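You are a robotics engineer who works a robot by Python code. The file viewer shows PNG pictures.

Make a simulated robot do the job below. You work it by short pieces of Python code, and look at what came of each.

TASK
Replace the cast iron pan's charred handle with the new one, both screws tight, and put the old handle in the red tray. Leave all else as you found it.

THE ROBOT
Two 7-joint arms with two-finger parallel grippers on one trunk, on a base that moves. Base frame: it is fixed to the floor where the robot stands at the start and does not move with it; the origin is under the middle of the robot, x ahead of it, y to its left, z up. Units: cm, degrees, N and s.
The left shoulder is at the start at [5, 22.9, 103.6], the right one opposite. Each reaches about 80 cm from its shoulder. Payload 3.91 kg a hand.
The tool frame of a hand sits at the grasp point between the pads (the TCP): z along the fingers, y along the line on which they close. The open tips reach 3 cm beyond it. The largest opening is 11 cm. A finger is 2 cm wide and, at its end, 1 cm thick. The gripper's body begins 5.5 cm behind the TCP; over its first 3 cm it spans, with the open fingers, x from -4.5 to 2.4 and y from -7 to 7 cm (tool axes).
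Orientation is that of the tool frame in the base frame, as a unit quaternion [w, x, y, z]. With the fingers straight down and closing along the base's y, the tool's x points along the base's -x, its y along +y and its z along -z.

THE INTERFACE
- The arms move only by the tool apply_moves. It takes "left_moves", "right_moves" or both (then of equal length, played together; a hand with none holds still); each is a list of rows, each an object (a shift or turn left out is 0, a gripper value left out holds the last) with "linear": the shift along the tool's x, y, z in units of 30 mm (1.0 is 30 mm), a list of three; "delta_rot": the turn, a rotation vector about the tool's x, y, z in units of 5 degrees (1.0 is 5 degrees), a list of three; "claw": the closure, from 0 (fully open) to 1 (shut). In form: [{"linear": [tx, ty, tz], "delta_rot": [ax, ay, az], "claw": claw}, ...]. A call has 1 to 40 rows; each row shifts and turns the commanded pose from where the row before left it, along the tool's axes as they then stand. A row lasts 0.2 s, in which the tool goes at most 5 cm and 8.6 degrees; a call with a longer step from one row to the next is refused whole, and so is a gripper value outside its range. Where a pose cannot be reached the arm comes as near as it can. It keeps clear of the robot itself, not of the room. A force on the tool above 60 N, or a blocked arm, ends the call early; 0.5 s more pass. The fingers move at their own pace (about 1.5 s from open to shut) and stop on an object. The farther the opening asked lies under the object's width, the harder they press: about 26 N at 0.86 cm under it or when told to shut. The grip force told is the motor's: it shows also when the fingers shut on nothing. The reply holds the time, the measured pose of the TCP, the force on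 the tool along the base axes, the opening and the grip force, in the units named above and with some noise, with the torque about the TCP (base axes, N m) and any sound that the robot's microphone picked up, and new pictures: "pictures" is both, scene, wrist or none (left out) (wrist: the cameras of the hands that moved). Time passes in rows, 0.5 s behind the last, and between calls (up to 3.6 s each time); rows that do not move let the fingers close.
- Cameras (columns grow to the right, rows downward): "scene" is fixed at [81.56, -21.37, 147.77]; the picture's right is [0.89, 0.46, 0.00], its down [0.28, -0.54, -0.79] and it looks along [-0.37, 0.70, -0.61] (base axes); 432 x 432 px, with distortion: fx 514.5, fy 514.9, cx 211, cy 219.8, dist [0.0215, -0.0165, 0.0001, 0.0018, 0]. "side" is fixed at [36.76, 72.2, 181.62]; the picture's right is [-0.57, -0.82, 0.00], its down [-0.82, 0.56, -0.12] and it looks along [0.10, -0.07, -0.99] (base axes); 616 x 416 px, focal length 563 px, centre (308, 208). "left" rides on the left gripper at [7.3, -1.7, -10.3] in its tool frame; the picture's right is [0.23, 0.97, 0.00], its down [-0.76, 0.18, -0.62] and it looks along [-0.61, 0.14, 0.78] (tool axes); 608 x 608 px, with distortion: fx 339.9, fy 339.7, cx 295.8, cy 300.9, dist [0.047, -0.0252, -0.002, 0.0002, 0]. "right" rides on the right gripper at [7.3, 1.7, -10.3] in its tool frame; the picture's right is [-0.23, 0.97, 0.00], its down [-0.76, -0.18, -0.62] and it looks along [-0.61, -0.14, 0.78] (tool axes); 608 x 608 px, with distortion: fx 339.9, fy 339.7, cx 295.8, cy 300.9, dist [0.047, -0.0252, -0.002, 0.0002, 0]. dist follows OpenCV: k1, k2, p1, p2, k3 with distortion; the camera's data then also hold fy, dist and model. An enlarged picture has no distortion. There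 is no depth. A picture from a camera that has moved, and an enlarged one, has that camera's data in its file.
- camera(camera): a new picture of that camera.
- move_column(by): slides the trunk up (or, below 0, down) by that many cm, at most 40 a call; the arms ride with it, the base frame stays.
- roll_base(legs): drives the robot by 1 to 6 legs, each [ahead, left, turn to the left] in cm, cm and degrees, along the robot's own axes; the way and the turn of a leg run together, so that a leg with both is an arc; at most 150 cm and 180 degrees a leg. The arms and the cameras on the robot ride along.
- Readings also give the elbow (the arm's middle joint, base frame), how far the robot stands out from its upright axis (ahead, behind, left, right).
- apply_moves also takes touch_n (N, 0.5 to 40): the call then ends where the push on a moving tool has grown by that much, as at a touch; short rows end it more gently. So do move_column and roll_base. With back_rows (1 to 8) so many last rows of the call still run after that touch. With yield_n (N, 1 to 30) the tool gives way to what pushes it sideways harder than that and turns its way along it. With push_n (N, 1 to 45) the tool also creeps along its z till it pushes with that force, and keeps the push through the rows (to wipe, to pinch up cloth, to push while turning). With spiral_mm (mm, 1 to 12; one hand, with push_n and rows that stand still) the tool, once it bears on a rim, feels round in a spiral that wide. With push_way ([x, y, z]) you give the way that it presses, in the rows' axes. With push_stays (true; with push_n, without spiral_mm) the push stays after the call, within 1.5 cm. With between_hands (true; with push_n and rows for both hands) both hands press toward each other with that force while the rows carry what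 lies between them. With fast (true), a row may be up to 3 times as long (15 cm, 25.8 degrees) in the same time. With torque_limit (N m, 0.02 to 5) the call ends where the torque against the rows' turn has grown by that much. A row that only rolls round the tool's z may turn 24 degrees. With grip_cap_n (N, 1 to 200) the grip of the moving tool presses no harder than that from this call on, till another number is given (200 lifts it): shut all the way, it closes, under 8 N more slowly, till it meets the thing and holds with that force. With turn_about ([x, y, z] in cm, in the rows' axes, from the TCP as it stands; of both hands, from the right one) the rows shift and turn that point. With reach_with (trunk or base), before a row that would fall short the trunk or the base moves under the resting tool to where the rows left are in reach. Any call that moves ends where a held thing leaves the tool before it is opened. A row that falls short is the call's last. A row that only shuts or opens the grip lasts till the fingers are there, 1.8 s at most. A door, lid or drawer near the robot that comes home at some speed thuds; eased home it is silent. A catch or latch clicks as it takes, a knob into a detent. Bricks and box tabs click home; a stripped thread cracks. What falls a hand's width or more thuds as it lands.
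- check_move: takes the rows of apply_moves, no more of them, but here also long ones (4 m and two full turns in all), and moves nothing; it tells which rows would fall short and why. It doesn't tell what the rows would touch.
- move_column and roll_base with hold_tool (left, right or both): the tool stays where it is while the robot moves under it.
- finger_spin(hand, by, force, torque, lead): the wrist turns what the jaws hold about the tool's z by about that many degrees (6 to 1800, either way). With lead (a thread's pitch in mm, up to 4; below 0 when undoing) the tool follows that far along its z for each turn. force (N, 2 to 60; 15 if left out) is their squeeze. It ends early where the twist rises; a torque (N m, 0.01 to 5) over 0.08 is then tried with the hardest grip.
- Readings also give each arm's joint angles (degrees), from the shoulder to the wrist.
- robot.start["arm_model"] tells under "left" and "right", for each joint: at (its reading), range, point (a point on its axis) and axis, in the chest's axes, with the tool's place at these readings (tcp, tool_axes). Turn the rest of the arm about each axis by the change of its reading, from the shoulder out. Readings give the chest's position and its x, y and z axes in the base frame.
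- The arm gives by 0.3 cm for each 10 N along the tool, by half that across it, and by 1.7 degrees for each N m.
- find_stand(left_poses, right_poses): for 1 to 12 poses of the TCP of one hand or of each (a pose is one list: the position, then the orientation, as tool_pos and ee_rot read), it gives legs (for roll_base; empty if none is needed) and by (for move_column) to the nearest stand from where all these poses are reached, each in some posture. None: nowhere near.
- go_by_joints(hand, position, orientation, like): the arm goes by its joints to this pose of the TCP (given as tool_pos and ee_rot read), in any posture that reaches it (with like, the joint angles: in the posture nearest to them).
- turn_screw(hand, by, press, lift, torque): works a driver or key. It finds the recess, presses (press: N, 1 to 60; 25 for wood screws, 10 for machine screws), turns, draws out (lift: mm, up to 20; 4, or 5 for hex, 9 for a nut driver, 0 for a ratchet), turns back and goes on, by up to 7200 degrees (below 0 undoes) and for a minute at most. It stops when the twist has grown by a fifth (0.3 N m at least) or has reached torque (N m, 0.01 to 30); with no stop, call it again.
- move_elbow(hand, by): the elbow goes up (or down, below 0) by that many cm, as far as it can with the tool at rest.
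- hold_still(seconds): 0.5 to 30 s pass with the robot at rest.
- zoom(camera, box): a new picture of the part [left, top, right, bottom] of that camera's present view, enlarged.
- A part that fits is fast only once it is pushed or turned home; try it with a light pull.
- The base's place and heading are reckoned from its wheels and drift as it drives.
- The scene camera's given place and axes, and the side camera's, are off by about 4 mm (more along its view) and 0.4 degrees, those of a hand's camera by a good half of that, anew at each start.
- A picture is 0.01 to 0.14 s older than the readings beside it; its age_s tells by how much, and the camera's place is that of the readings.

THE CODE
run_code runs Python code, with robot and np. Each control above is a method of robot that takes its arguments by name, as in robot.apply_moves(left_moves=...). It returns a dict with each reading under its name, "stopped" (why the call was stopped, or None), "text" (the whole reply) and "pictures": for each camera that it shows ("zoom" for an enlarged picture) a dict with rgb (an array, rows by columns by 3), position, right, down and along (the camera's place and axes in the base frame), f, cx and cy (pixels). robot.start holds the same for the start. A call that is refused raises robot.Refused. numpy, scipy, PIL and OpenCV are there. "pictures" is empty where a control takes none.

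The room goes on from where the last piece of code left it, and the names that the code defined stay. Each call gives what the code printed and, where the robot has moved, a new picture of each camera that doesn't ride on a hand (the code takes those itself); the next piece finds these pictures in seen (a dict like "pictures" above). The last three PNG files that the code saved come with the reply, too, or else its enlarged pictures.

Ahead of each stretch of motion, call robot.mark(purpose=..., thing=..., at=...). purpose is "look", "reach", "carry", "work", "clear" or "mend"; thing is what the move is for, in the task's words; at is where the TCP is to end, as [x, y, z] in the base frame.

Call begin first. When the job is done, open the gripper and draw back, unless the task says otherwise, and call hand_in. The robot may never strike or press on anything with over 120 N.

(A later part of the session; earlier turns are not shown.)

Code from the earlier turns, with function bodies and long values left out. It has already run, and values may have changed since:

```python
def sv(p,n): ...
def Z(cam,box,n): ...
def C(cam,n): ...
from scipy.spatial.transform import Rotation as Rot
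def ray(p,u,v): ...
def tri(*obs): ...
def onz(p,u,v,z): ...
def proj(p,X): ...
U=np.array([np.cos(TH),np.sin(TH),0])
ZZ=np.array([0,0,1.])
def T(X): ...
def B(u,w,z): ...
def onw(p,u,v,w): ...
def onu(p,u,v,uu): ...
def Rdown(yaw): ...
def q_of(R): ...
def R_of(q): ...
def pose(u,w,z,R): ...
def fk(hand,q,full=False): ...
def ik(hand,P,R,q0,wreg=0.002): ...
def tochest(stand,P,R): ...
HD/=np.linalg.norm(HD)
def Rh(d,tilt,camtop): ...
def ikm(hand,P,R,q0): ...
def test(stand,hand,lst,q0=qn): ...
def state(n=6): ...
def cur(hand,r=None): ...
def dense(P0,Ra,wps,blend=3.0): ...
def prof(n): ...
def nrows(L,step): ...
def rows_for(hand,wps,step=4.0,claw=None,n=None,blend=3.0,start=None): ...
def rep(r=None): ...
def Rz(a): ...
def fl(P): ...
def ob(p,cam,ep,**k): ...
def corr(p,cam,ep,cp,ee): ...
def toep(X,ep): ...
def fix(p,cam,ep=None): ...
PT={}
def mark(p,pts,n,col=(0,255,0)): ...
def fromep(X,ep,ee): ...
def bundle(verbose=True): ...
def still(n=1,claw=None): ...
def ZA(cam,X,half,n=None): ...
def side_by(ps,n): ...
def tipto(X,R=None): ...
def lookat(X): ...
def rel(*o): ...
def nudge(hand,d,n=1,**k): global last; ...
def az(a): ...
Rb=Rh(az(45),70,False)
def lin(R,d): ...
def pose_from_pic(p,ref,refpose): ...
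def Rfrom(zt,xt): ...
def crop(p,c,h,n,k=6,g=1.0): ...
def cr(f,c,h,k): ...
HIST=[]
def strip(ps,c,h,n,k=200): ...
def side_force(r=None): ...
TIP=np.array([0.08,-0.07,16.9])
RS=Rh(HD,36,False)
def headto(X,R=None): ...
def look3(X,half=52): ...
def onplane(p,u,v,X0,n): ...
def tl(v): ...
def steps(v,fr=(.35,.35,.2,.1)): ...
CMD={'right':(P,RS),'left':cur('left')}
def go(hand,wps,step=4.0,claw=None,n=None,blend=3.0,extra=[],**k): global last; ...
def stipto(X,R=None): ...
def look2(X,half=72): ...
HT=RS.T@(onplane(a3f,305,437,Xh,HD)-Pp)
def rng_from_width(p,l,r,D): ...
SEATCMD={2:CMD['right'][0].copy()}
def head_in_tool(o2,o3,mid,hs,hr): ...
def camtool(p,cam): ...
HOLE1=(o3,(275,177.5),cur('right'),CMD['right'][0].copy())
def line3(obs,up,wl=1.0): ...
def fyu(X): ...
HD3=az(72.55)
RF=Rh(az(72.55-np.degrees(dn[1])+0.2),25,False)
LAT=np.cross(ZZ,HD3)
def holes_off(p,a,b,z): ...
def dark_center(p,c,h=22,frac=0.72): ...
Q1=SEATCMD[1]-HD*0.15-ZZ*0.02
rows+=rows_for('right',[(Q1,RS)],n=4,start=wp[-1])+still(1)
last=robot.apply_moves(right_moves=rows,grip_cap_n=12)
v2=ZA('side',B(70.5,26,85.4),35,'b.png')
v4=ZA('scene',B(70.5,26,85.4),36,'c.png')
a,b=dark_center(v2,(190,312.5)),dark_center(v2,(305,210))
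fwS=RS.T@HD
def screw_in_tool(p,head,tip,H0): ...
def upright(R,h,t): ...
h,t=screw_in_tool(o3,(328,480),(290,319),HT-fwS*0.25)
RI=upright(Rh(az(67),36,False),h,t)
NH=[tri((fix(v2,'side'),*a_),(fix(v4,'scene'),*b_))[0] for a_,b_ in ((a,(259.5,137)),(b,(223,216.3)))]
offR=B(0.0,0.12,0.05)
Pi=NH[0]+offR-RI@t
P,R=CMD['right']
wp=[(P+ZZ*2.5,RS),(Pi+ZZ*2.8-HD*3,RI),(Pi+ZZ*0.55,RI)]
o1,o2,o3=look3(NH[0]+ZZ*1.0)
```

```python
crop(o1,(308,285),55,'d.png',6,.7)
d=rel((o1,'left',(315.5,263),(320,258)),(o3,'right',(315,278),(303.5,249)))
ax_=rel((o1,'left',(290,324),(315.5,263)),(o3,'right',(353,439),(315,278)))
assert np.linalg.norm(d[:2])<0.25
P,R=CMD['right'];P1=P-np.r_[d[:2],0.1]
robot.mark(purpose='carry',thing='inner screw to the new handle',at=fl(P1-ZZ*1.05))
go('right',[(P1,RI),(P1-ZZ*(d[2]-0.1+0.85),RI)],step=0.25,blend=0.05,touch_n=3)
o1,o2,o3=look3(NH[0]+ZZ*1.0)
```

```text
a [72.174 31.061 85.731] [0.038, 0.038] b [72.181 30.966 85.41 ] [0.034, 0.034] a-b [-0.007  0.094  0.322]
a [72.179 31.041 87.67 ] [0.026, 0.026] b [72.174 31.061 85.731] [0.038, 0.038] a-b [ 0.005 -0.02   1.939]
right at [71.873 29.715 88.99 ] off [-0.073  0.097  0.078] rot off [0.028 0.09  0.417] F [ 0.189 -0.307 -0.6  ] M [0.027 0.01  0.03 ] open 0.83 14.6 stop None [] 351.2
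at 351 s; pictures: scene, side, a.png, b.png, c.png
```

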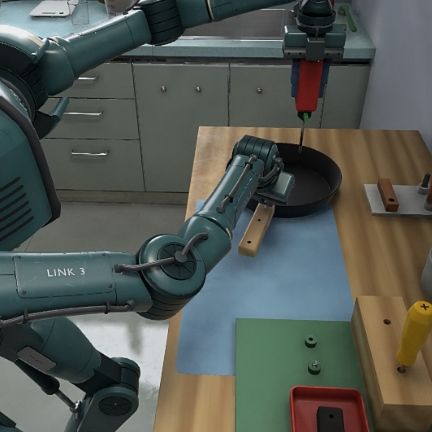

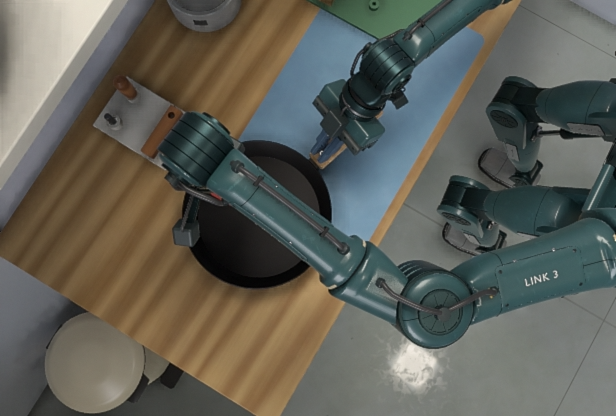

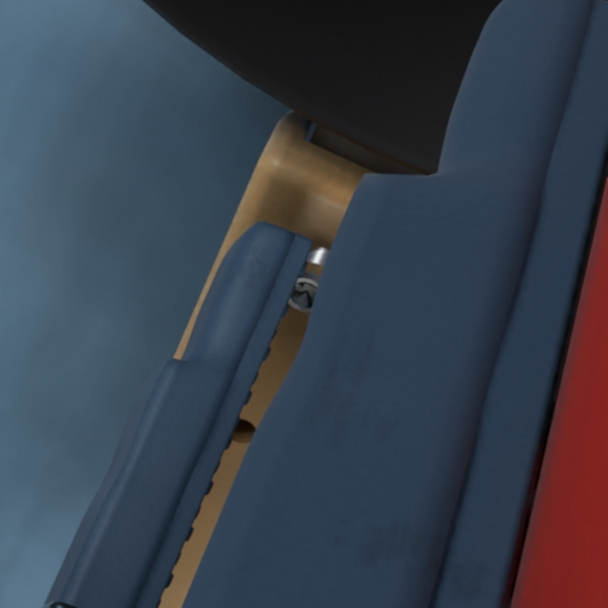

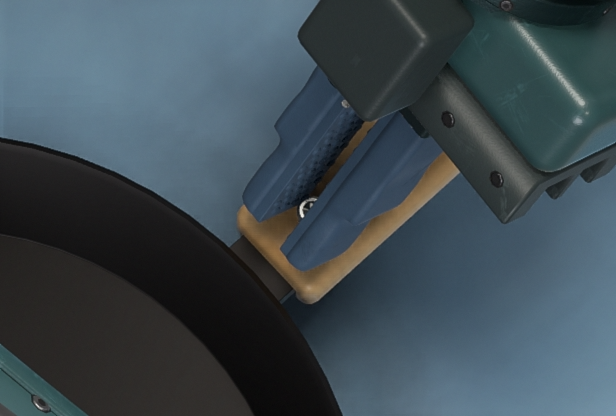

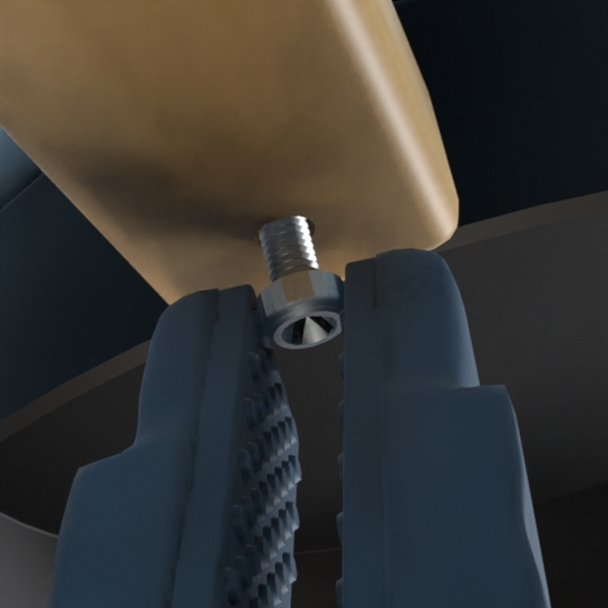

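```python
P,R=CMD['right'];go('right',[(P-ZZ*0.22,RI)],n=1,extra=still(1,0.83));INS1=CMD['right'][0].copy()
in1=ZA('right',NH[0]+ZZ*0.5,72,'a.png')
P,R=CMD['right'];Q2=SEATCMD[2]+HD*0.1-ZZ*0.12
robot.mark(purpose='reach',thing='outer screw in its seat',at=fl(Q2))
wp=[(P+ZZ*3.0,RI),(Q2+B(-2,10,7),RS),(Q2+ZZ*3.5,RS),(Q2+ZZ*1.2,RS)]
rows=rows_for('right',wp,step=3.0,blend=1.5,start=CMD['right'])+rows_for('right',[(Q2,RS)],n=4,start=wp[-1])+still(2)
last=robot.apply_moves(right_moves=rows);CMD['right']=(Q2,RS);rep()
o3=ZA('right',PT['seat2']+ZZ*0.3,72,'b.png');v4b=ZA('scene',B(70.5,26,85.4),36,'c.png')
```

```text
right at [71.891 29.443 88.75 ] off [-0.055 -0.175  0.058] rot off [0.028 0.09  0.417] F [ 1.167 -0.096 -0.4  ] M [-0.013 -0.005  0.01 ] open 1.9 0.0 stop None [] 351.9
left T [ 79.766  44.819 106.2  ] z [-0.002  0.003 -1.   ] x [0.002 1.    0.003] F [-0.042 -0.091 -3.8  ] M [0.03, 0.02, -0.01] open 4.21 25.4 [98.0, 48.6, -82.4, 56.9, 86.8, -104.5, -83.7]
right T [78.128 -5.743 85.47 ] z [ 0.171  0.563 -0.808] x [-0.231 -0.775 -0.589] F [ 0.147 -0.398 -0.5  ] M [0.01, -0.01, -0.01] open 1.9 0.1 [56.3, 35.4, -66.3, 89.5, 78.9, -59.3, -27.7]
chest [ 25.534   0.33  114.51 ] stopped: None
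t: 356.4
right joints allow a turn about the tool's z of: [200.0, -140.0]
robot x, y, heading: [23.26, 11.41, 26.6]
stops so far: 1
at 356 s; pictures: scene, side, a.png, b.png, c.png
```

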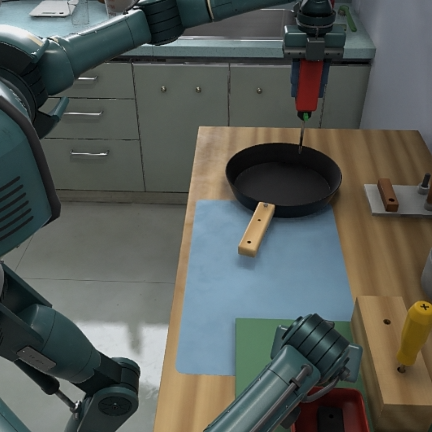

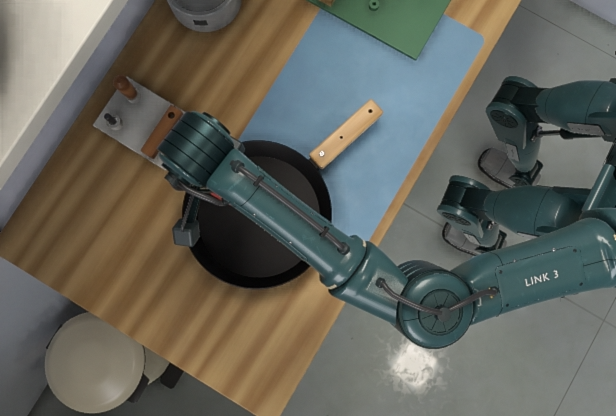

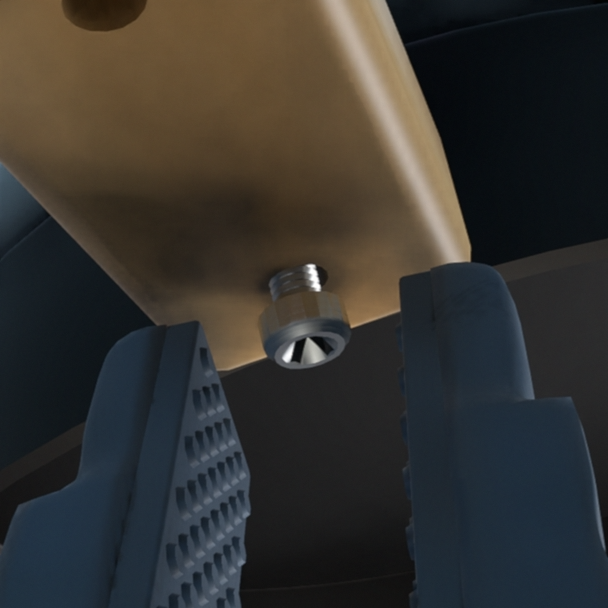

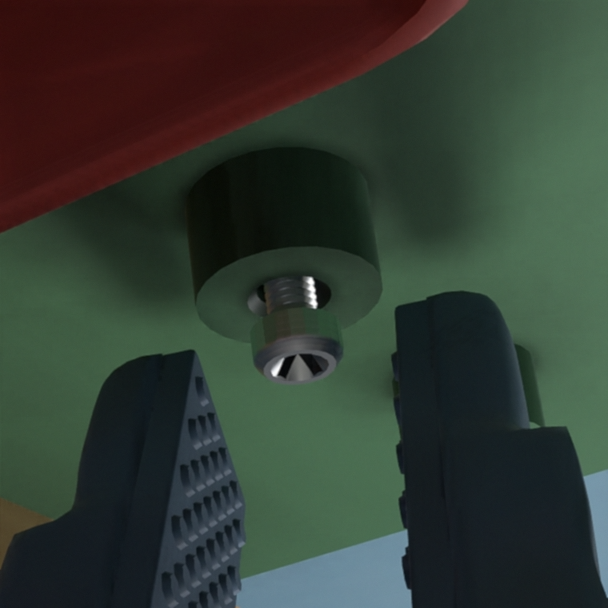

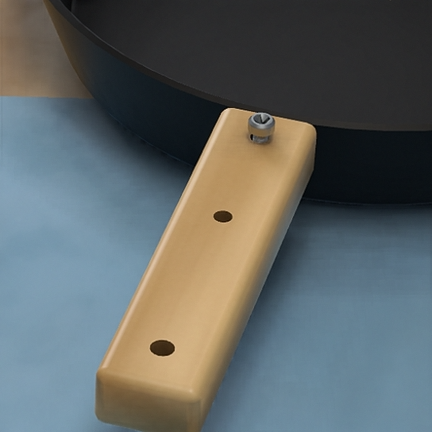

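```python
P,R=CMD['right'];go('right',[(P-ZZ*0.17-RS[:,1]*0.06,RS)],n=1,extra=still(1,1.0))
o3a=ZA('right',PT['seat2']+ZZ*0.3,72,'a.png')
P,R=CMD['right'];robot.mark(purpose='carry',thing='outer screw to the new handle',at=fl(INS1-HD3*4.6))
go('right',[(P+ZZ*1.9,RS)],step=0.55)
o3=ZA('right',PT['seat2']+ZZ*1.2,72,'c.png')
```

```text
right at [78.193 -5.673 85.18 ] off [0.113 0.119 0.004] rot off [-0.003 -0.07   0.252] F [0.683 1.007 0.8  ] M [ 0.035  0.028 -0.02 ] open 0.81 17.5 stop None [] 357.7
right at [78.117 -5.815 87.04 ] off [ 0.037 -0.022 -0.036] rot off [-0.003 -0.07   0.252] F [-0.263 -1.53  -0.2  ] M [0.013 0.005 0.02 ] open 0.81 18.2 stop None [] 359.4
at 359 s; pictures: scene, side, a.png, c.png
```

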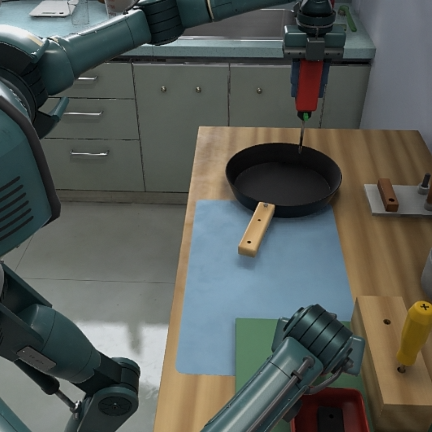

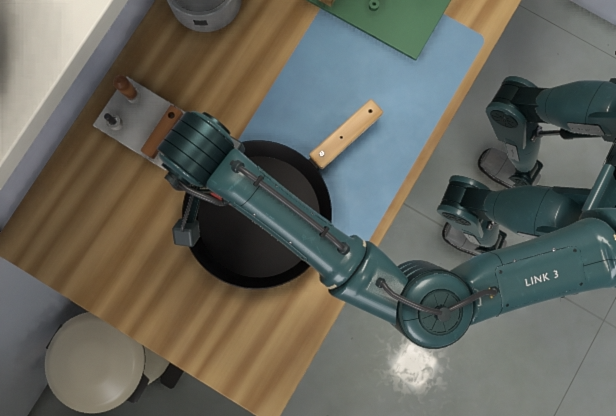

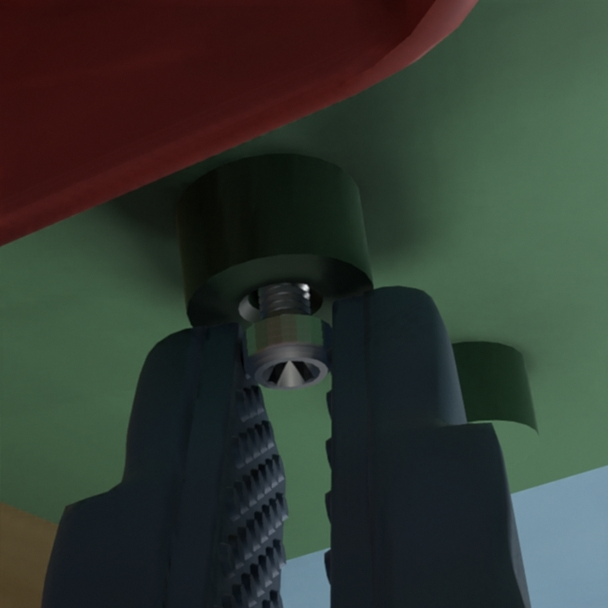

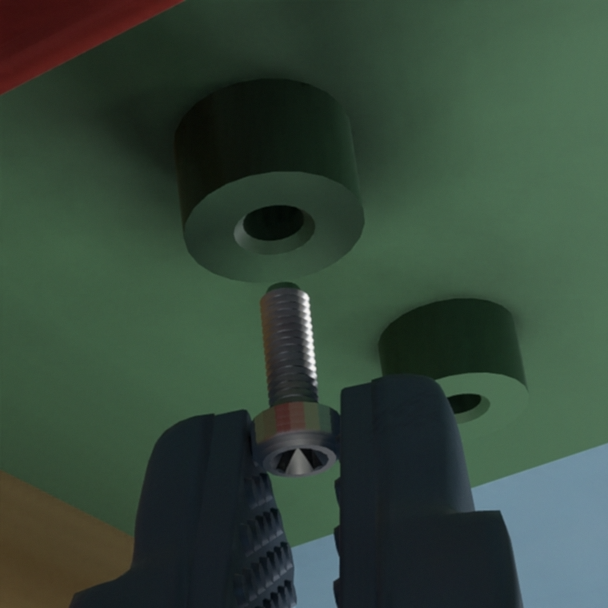

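```python
h,t=screw_in_tool(o3,(299,461),(285,291),HT-fwS*0.18);t=t-fwS*0.07;print(h,t,np.linalg.norm(h-t),np.degrees((h-t)[1]/1.9))
RI=upright(RS,h,t);Pi=NH[1]+B(0,0.05,0.1)-RI@t;P,R=CMD['right']
go('right',[(P+ZZ*2.5,RS),(Pi+ZZ*2.8-HD*3,RI),(Pi+ZZ*0.55,RI)],step=2.6,blend=2.0,extra=still(3))
o1,o2,o3=look3(NH[1]+ZZ*1.0)
```

```text
[ 0.556 -0.029  2.414] [1.735 0.062 3.919] 1.9141914451786626 -2.743953201906735
right at [70.274 25.211 89.96 ] off [ 0.007  0.014 -0.19 ] rot off [0.031 0.253 0.373] F [0.356 0.056 0.1  ] M [0.013 0.005 0.02 ] open 0.81 17.7 stop None [] 363.2
at 363 s; pictures: scene, side, a.png, b.png, c.png
```

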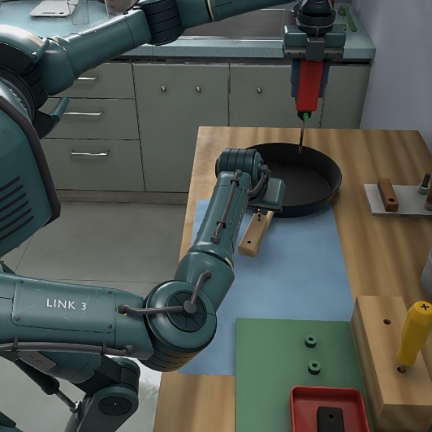

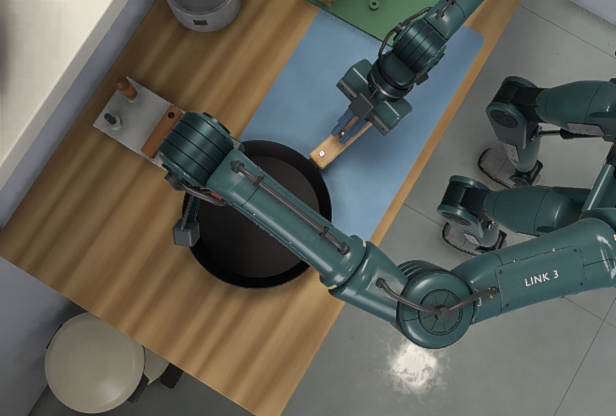

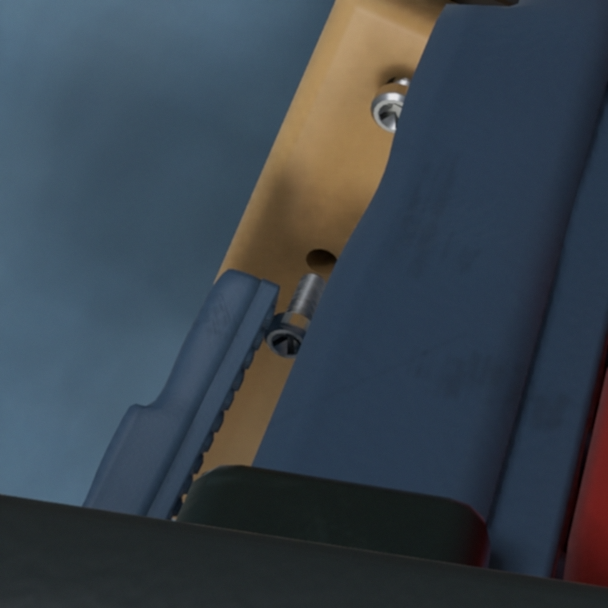

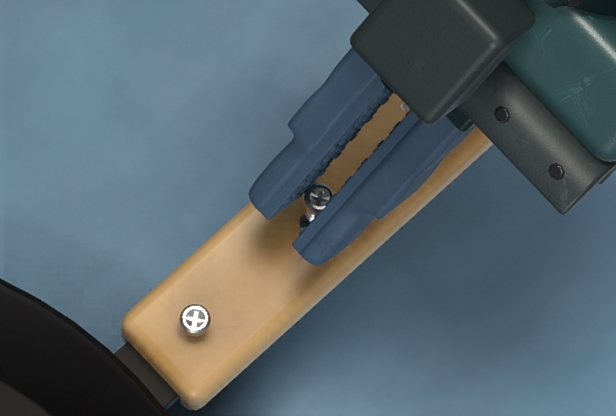

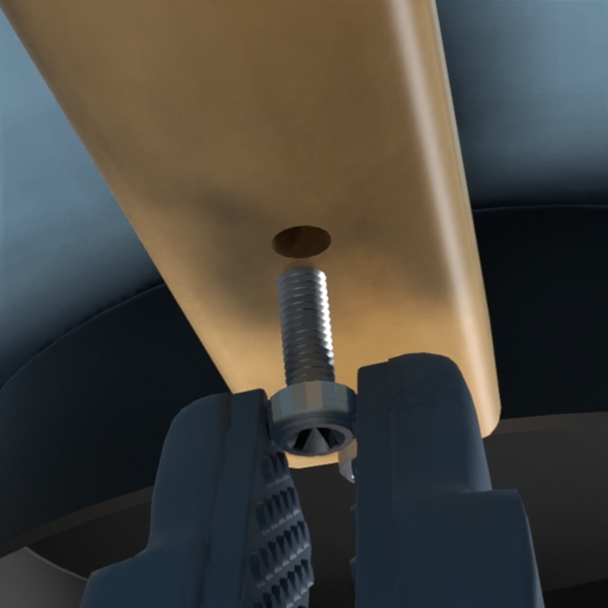

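```python
d=rel((o1,'left',(312,280),(321.5,261)),(o3,'right',(301,269),(301.5,242)))
ax_=rel((o1,'left',(285,343),(312,280)),(o3,'right',(316,439),(301,269)))
assert np.linalg.norm(d[:2])<0.35
P,R=CMD['right'];P1=P-np.r_[d[:2],0.05]
go('right',[(P1,RI),(P1-ZZ*(d[2]-0.05+0.95),RI)],step=0.22,blend=0.05,touch_n=3)
o1,o2,o3=look3(NH[1]+ZZ*1.0)
```

```text
a [70.785 26.348 85.815] [0.047, 0.047] b [70.846 26.524 85.398] [0.038, 0.038] a-b [-0.061 -0.176  0.417]
a [70.789 26.319 87.714] [0.045, 0.045] b [70.785 26.348 85.815] [0.047, 0.047] a-b [ 0.004 -0.029  1.899]
right at [70.391 25.466 88.6  ] off [ 0.063  0.093 -0.183] rot off [0.031 0.253 0.373] F [ 1.326  0.491 -0.7  ] M [ 0.009 -0.004  0.   ] open 0.81 16.7 stop None [] 365.5
at 366 s; pictures: scene, side, a.png, b.png, c.png
```

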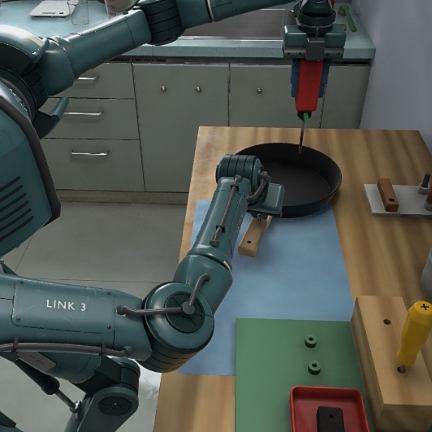

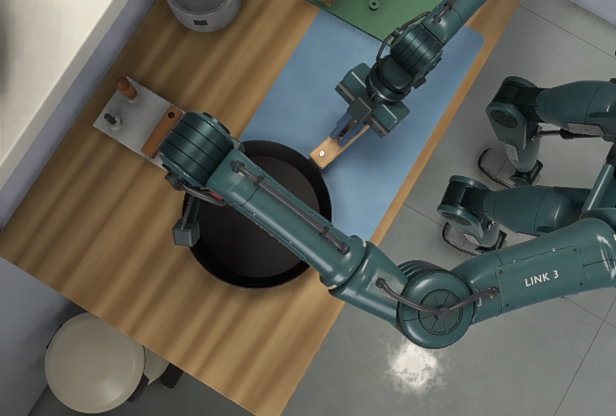

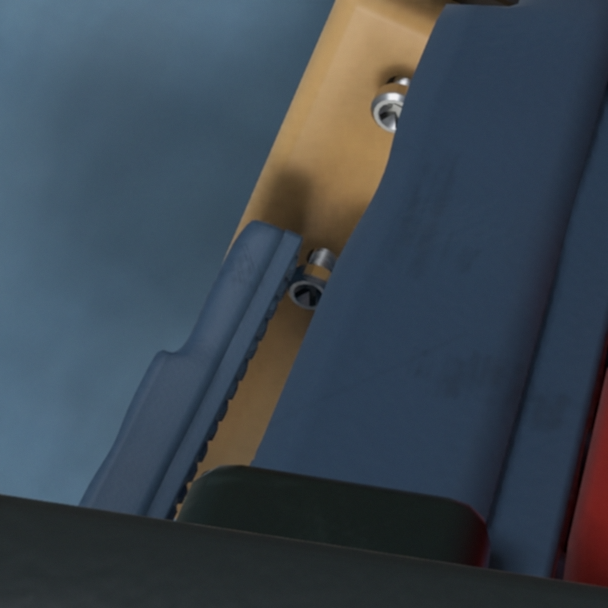

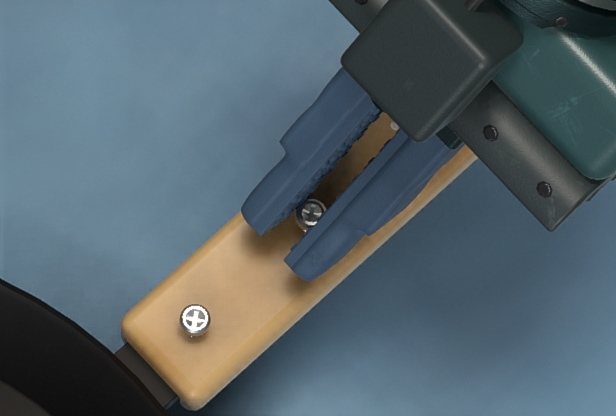

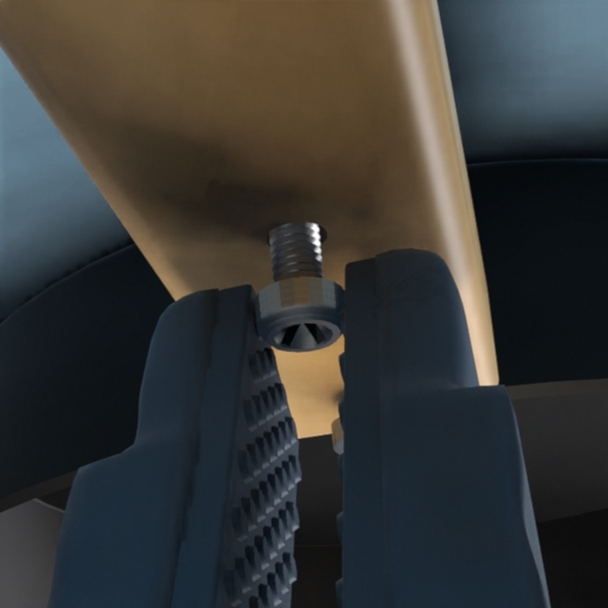

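```python
P,R=CMD['right'];robot.mark(purpose='clear',thing='outer screw',at=fl(P+ZZ*2))
go('right',[(P-ZZ*0.08,RI)],n=1,extra=still(1,0.83));in2=ZA('right',NH[1]+ZZ*0.5,72,'c.png')
RL=Rdown(-135);PLb=tipto(NH[0]+B(0,0.1,3.3))[0];E=PLb+RL@np.array([-2.97,0,6.33]);Pb=E-az(45)*1.2-Rb[:,2]*3.0-ZZ*0.45
P,R=CMD['right'];CMD['left']=cur('left')
rr=rows_for('right',[(P+ZZ*2.5,RI),(Pb-az(45)*3,Rb),(Pb,Rb)],step=3.3,blend=1.5,start=CMD['right'])
for r in rr[3:]: r['claw']=1.0
rl=still(2)+rows_for('left',[(PLb,RL)],n=len(rr)+1,start=CMD['left']);rr+=still(3)
print(len(rr),robot.check_move(left_moves=rl,right_moves=rr)['text'])
robot.mark(purpose='reach',thing="electric screwdriver's direction bar",at=fl(Pb))
last=robot.apply_moves(left_moves=rl+still(1),right_moves=rr+still(1),grip_cap_n=200);CMD.update(left=(PLb,RL),right=(Pb,Rb));rep()
k2=ZA('scene',E-ZZ*2,45,'b.png');k3=ZA('side',E,45,'a.png')
```

```text
right at [70.404 25.493 88.58 ] off [ 0.075  0.12  -0.123] rot off [0.031 0.253 0.373] F [-0.523 -0.42   0.3  ] M [ 0.005 -0.013  0.   ] open 1.93 0.1 stop None [] 366.2
14 every row is in reach
left T [ 72.171  30.58  105.6  ] z [ 0.004  0.001 -1.   ] x [0.708 0.706 0.003] F [ 0.3    0.412 -3.4  ] M [0.02, -0.02, -0.03] open 4.21 25.6 [95.8, 53.7, -79.4, 95.2, 94.7, -104.8, -94.5]
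right T [67.085 25.6   99.72 ] z [ 0.661  0.668 -0.342] x [-0.24  -0.243 -0.94 ] F [-1.257  0.138  0.5  ] M [0.0, -0.03, 0.0] open 0.01 19.6 [52.5, -7.6, -74.8, 98.2, 0.1, -64.2, 52.3]
chest [ 25.605   0.342 114.44 ] stopped: None
t: 369.4
left joints allow a turn about the tool's z of: [70.0, -260.0]
right joints allow a turn about the tool's z of: [60.0, -180.0]
robot x, y, heading: [23.26, 11.41, 26.6]
stops so far: 1
at 369 s; pictures: scene, side, c.png, b.png, a.png
```

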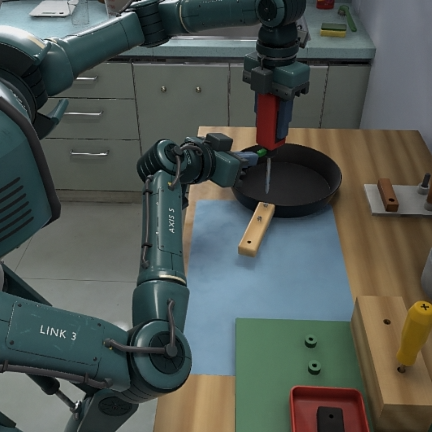

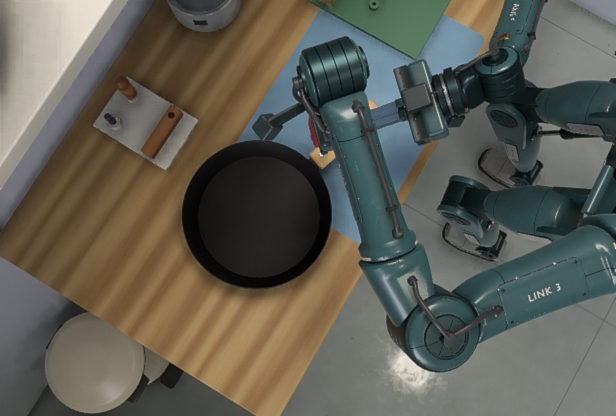

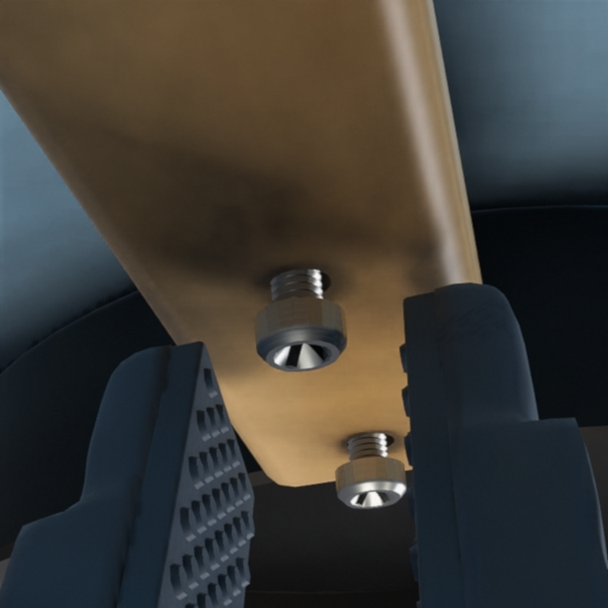

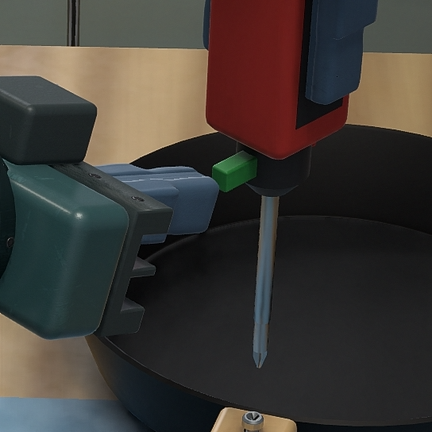

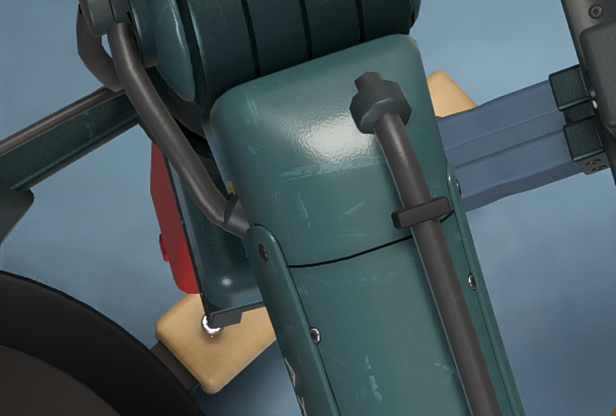

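```python
P,R=CMD['right'];a=az(45)
robot.mark(purpose='work',thing="electric screwdriver's direction bar",at=fl(P+a*2.2))
last=robot.apply_moves(right_moves=[lin(R,a*x) for x in [.35,.35,.3,.25,.25,.2,.2,.15,.1,.1]],touch_n=8);rep()
CMD['right']=(P+a*2.25,R) if not last['stopped'] else cur('right')
j1=Z('left',[245,110,349,214],'a.png');k2=ZA('scene',E-ZZ*2,45,'b.png')
```

```text
left T [ 72.271  30.677 105.75 ] z [ 0.017  0.009 -1.   ] x [0.705 0.709 0.018] F [ 4.697  2.793 -2.7  ] M [0.27, -0.17, 0.05] open 4.21 26.2 [95.8, 53.8, -79.5, 95.4, 94.0, -104.5, -94.3]
right T [68.524 27.315 99.81 ] z [ 0.66   0.668 -0.344] x [-0.243 -0.244 -0.939] F [-4.788 -2.751 -0.5  ] M [-0.05, -0.01, 0.03] open 0.01 19.6 [54.2, -10.2, -74.6, 92.3, 1.1, -61.1, 52.4]
chest [ 25.445   0.327 114.57 ] stopped: None
t: 371.9
right joints allow a turn about the tool's z of: [60.0, -170.0]
robot x, y, heading: [23.26, 11.41, 26.6]
heard: click
stops so far: 1
at 372 s; pictures: scene, side, a.png, b.png
```

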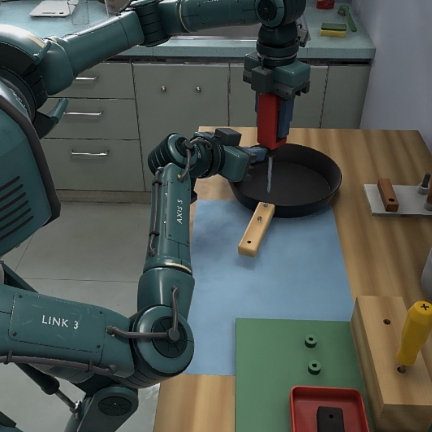

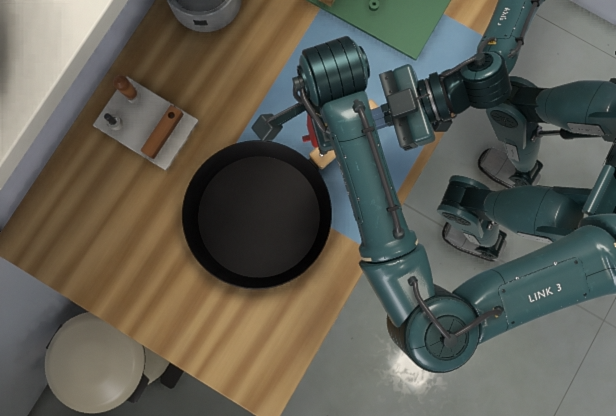

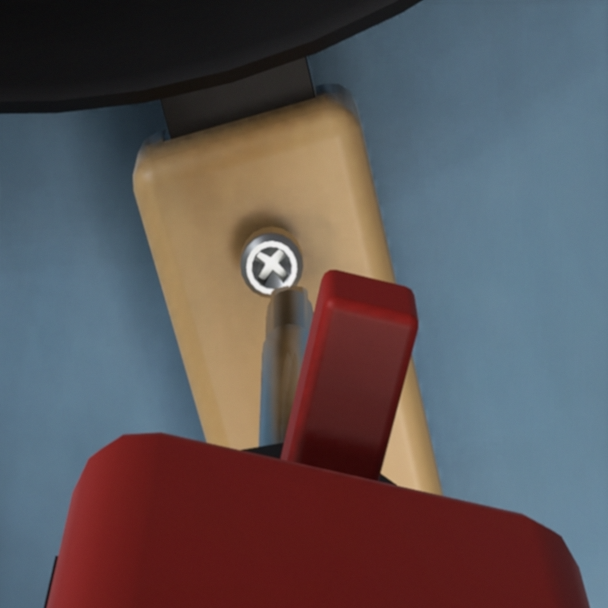

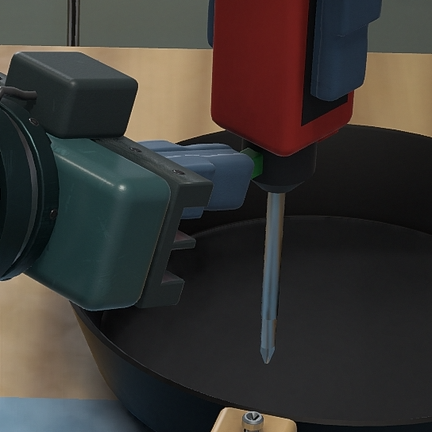

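```python
P,R=CMD['right'];Pw=B(60.5,9,92);RW=Rh(az(68),34,False)
rr=rows_for('right',[(P-az(45)*4,R),(Pw,RW)],claw=0.3,step=3.8,blend=2,start=CMD['right'])
wl=tipto(NH[0]+B(0,0.05,0.82+0.55))
rl=still(3)+rows_for('left',[wl],n=len(rr)-3,start=CMD['left'])
robot.mark(purpose='reach',thing='inner screw of the new handle',at=fl(wl[0]))
last=robot.apply_moves(left_moves=rl+still(2),right_moves=rr+still(2));CMD.update(left=wl,right=(Pw,RW));rep()
j1,j2,j3=lookat(NH[0]+ZZ*0.5);HIST.append((j1,j2,j3))
```

```text
left T [ 72.192  30.482 103.62 ] z [ 0.002  0.002 -1.   ] x [0.708 0.706 0.003] F [ 0.238 -0.44  -3.3  ] M [-0.02, 0.03, 0.0] open 4.21 25.5 [93.5, 54.2, -80.0, 96.4, 93.3, -102.5, -94.3]
right T [60.71   8.939 92.1  ] z [ 0.207  0.515 -0.832] x [-0.31  -0.772 -0.555] F [ 0.587 -0.16  -0.6  ] M [0.01, 0.03, 0.02] open 7.72 0.1 [59.1, 18.8, -74.4, 119.9, 51.2, -77.3, 26.4]
chest [ 25.448   0.359 114.41 ] stopped: None
t: 374.4
left joints allow a turn about the tool's z of: [70.0, -260.0]
right joints allow a turn about the tool's z of: [180.0, -350.0]
robot x, y, heading: [23.26, 11.41, 26.6]
stops so far: 1
at 374 s; pictures: scene, side, a.png, b.png, c.png
```

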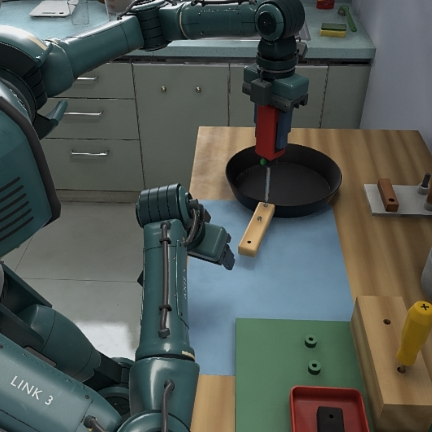

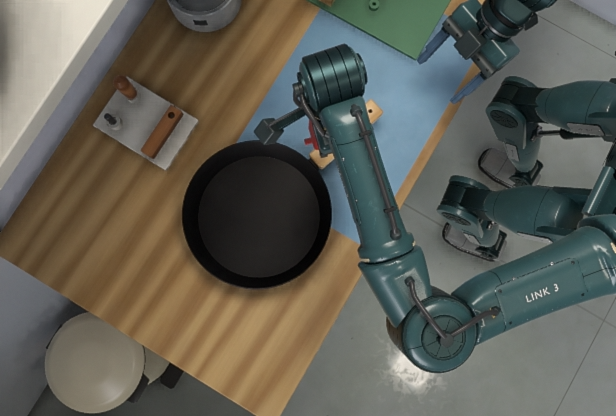

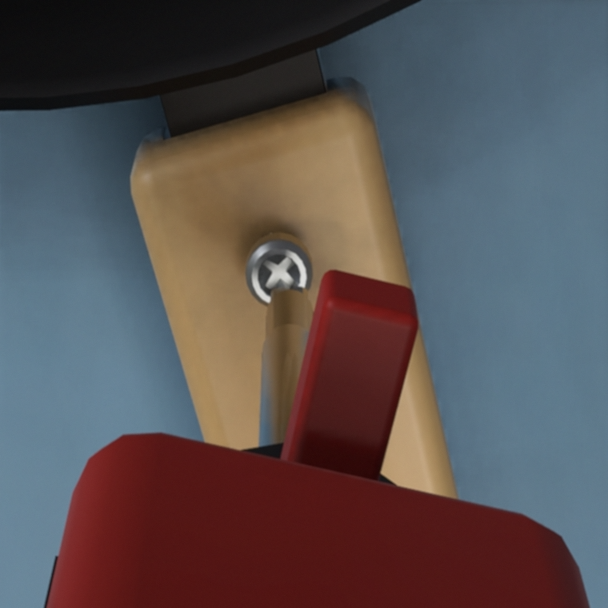

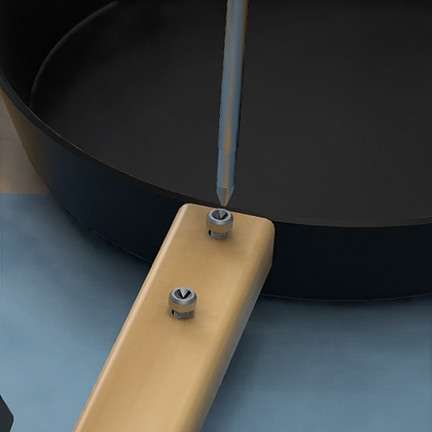

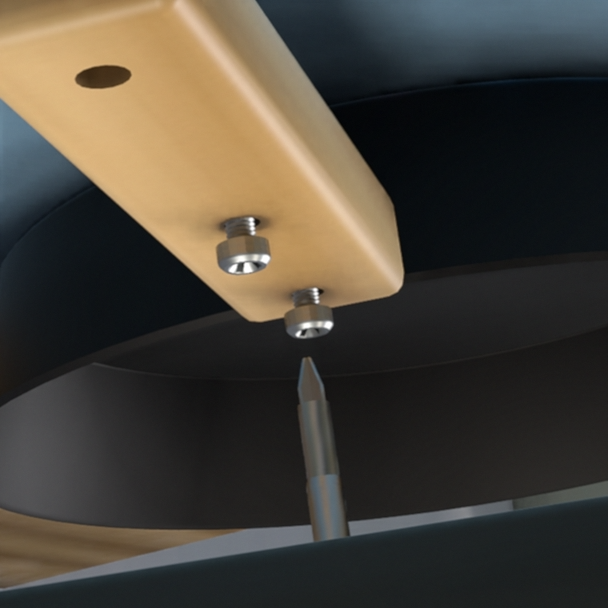

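```python
d=rel((j1,'left',(292,285),(279,274)),(j2,'scene',(224,206.5),(220,215)),(j3,'right',(307,357),(310,330)))
assert np.linalg.norm(d[:2])<0.35
P,R=CMD['left'];robot.mark(purpose='work',thing='inner screw of the new handle',at=fl(P-d-ZZ*0.75))
if np.linalg.norm(d[:2])>0.08: go('left',[(P-np.r_[d[:2],0],RL)],n=1)
AIM=CMD['left']
last=robot.turn_screw(hand='left',by=7200,press=12,lift=4);rep();print('side',side_force())
j1,j2,j3=lookat(NH[0]+ZZ*0.5);HIST.append((j1,j2,j3))
```

```text
a [72.419 30.729 86.509] [0.172, 0.255, 0.2] b [72.304 30.833 86.02 ] [0.14, 0.214, 0.157] a-b [ 0.115 -0.104  0.489]
left at [ 72.072  30.46  103.58 ] off [ 0.116 -0.099 -0.018] rot off [ 0.133 -0.093 -0.063] F [-0.531 -0.196 -3.4  ] M [0. 0. 0.] open 4.21 25.6 stop None [] 374.8
left T [ 72.026  30.647 102.43 ] z [ 0.002  0.    -1.   ] x [0.687 0.726 0.002] F [ 0.538 -0.027 -5.9  ] M [0.03, -0.11, 0.06] open 4.21 25.6 [91.4, 54.8, -79.4, 96.9, 92.3, -101.5, -93.0]
right T [60.763  8.959 92.13 ] z [ 0.208  0.515 -0.832] x [-0.313 -0.771 -0.555] F [ 0.329 -0.481  0.3  ] M [0.0, 0.02, 0.02] open 7.72 0.0 [59.2, 18.7, -74.4, 119.9, 51.1, -77.3, 26.5]
chest [ 25.466   0.373 114.41 ] stopped: the twist has grown
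t: 397.4
robot x, y, heading: [23.26, 11.41, 26.6]
heard: click
stops so far: 1
turned: 0.0
stopped: the twist has grown
side [ 0.662 -0.11 ]
at 397 s; pictures: scene, side, a.png, b.png, c.png
```

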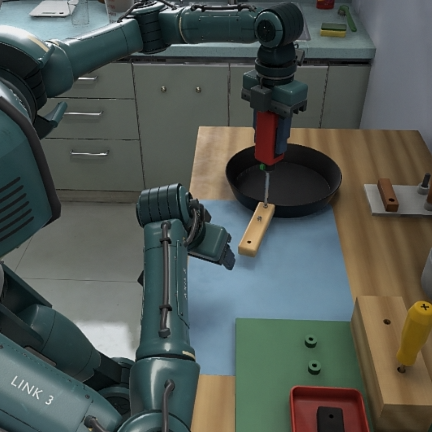

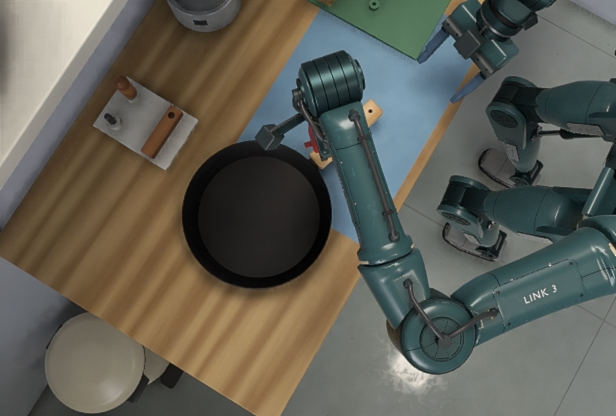

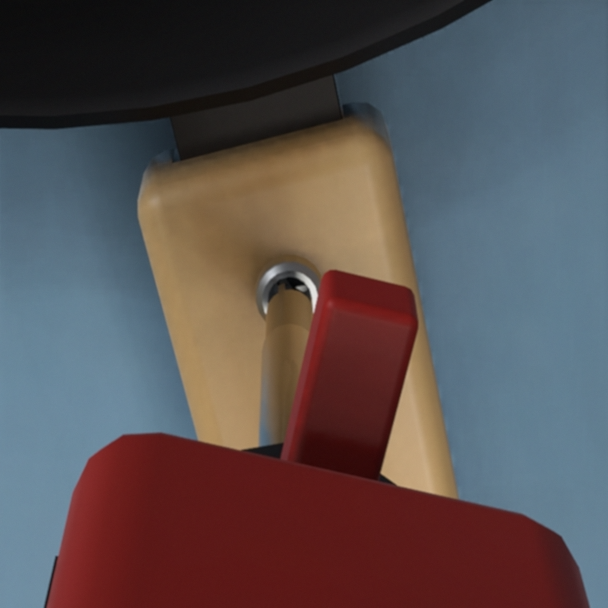

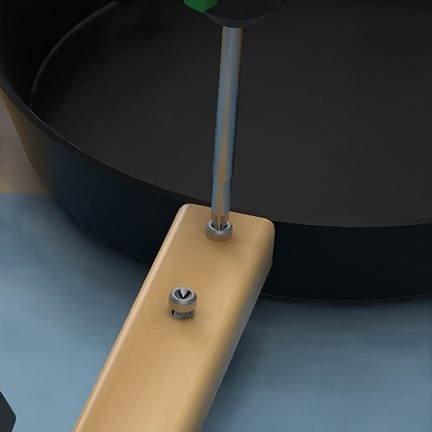

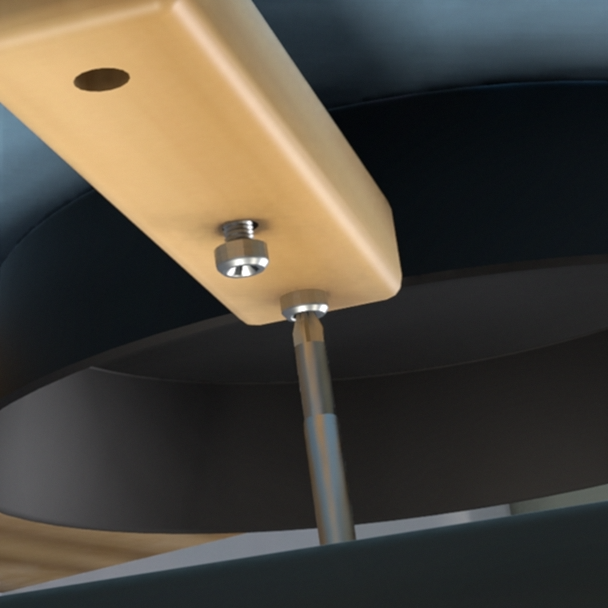

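```python
P,R=cur('left');CMD['left']=(P-ZZ*0.08-U*0.05,R);t0=P+R@TIP;t1=t0+(NH[1]-NH[0])+ZZ*1.25
robot.mark(purpose='reach',thing='outer screw of the new handle',at=fl(tipto(t1)[0]))
go('left',[(P+ZZ*1.7,R),tipto(t1+ZZ*0.5),tipto(t1)],step=1.4,blend=0.6,extra=still(1))
j1,j2,j3=lookat(NH[1]+ZZ*0.5);HIST.append((j1,j2,j3))
```

```text
left at [ 70.621  26.252 103.73 ] off [-0.06  -0.005  0.031] rot off [ 0.093  0.133 -0.157] F [-0.091  0.042 -2.7  ] M [-0.004 -0.009  0.   ] open 4.21 25.6 stop None [] 399.3
at 399 s; pictures: scene, side, a.png, b.png, c.png
```

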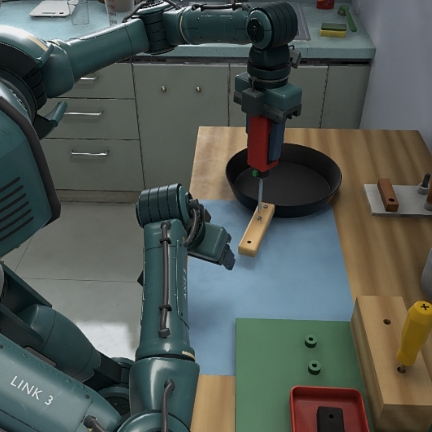

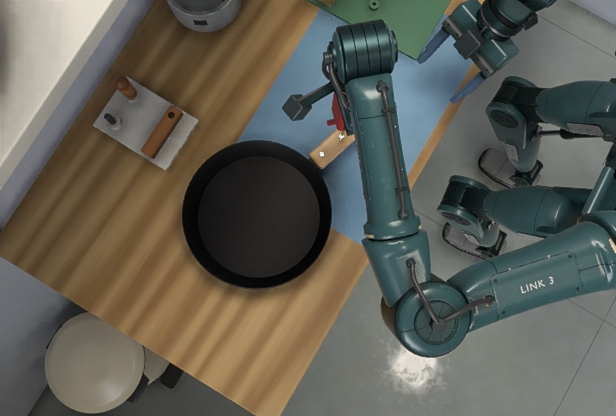

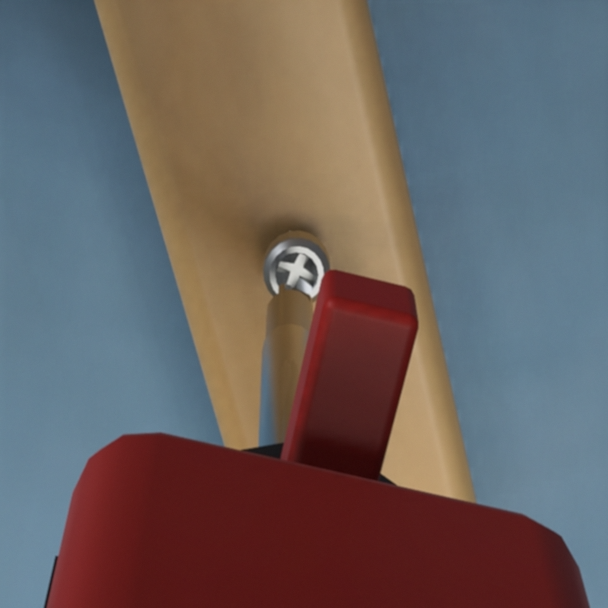

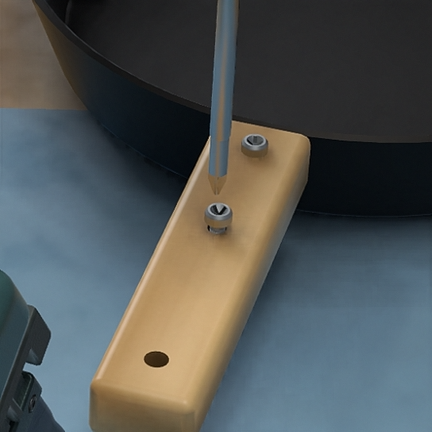

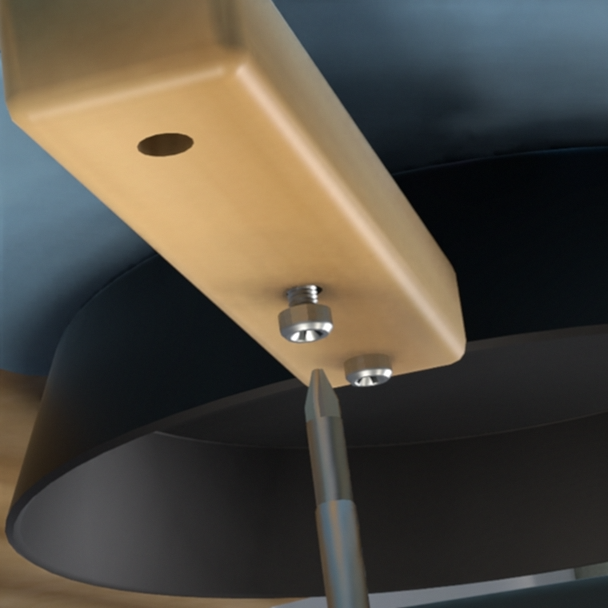

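```python
d=rel((j1,'left',(292,285),(297,271)),(j2,'scene',(217,195),(218.5,209)),(j3,'right',(318,369),(307,334)))
assert np.linalg.norm(d[:2])<0.35
P,R=CMD['left'];robot.mark(purpose='work',thing='outer screw of the new handle',at=fl(P-d-ZZ*0.75))
if np.linalg.norm(d[:2])>0.12: go('left',[(P-np.r_[d[:2],0]*0.8,RL)],n=1)
last=robot.turn_screw(hand='left',by=7200,press=12,lift=4);rep();print('side',side_force())
j1,j2,j3=lookat(NH[1]+ZZ*0.5);HIST.append((j1,j2,j3))
```

```text
a [70.801 26.43  86.684] [0.135, 0.226, 0.178] b [70.881 26.407 86.075] [0.115, 0.196, 0.142] a-b [-0.08   0.023  0.609]
left T [ 70.69   26.187 102.41 ] z [-0.005  0.005 -1.   ] x [0.69  0.723 0.   ] F [-0.363  0.167 -6.1  ] M [0.02, 0.03, 0.13] open 4.21 26.1 [90.2, 50.7, -77.6, 101.3, 92.6, -102.7, -84.8]
right T [60.758  8.972 92.12 ] z [ 0.208  0.515 -0.832] x [-0.313 -0.771 -0.555] F [-0.174 -0.14  -0.1  ] M [-0.01, 0.02, -0.01] open 7.72 0.0 [59.2, 18.7, -74.4, 119.9, 51.1, -77.3, 26.5]
chest [ 25.457   0.377 114.41 ] stopped: the twist has grown
t: 421.7
robot x, y, heading: [23.26, 11.41, 26.6]
heard: click
stops so far: 1
turned: 0.0
stopped: the twist has grown
side [-0.111  0.181]
at 422 s; pictures: scene, side, a.png, b.png, c.png
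```

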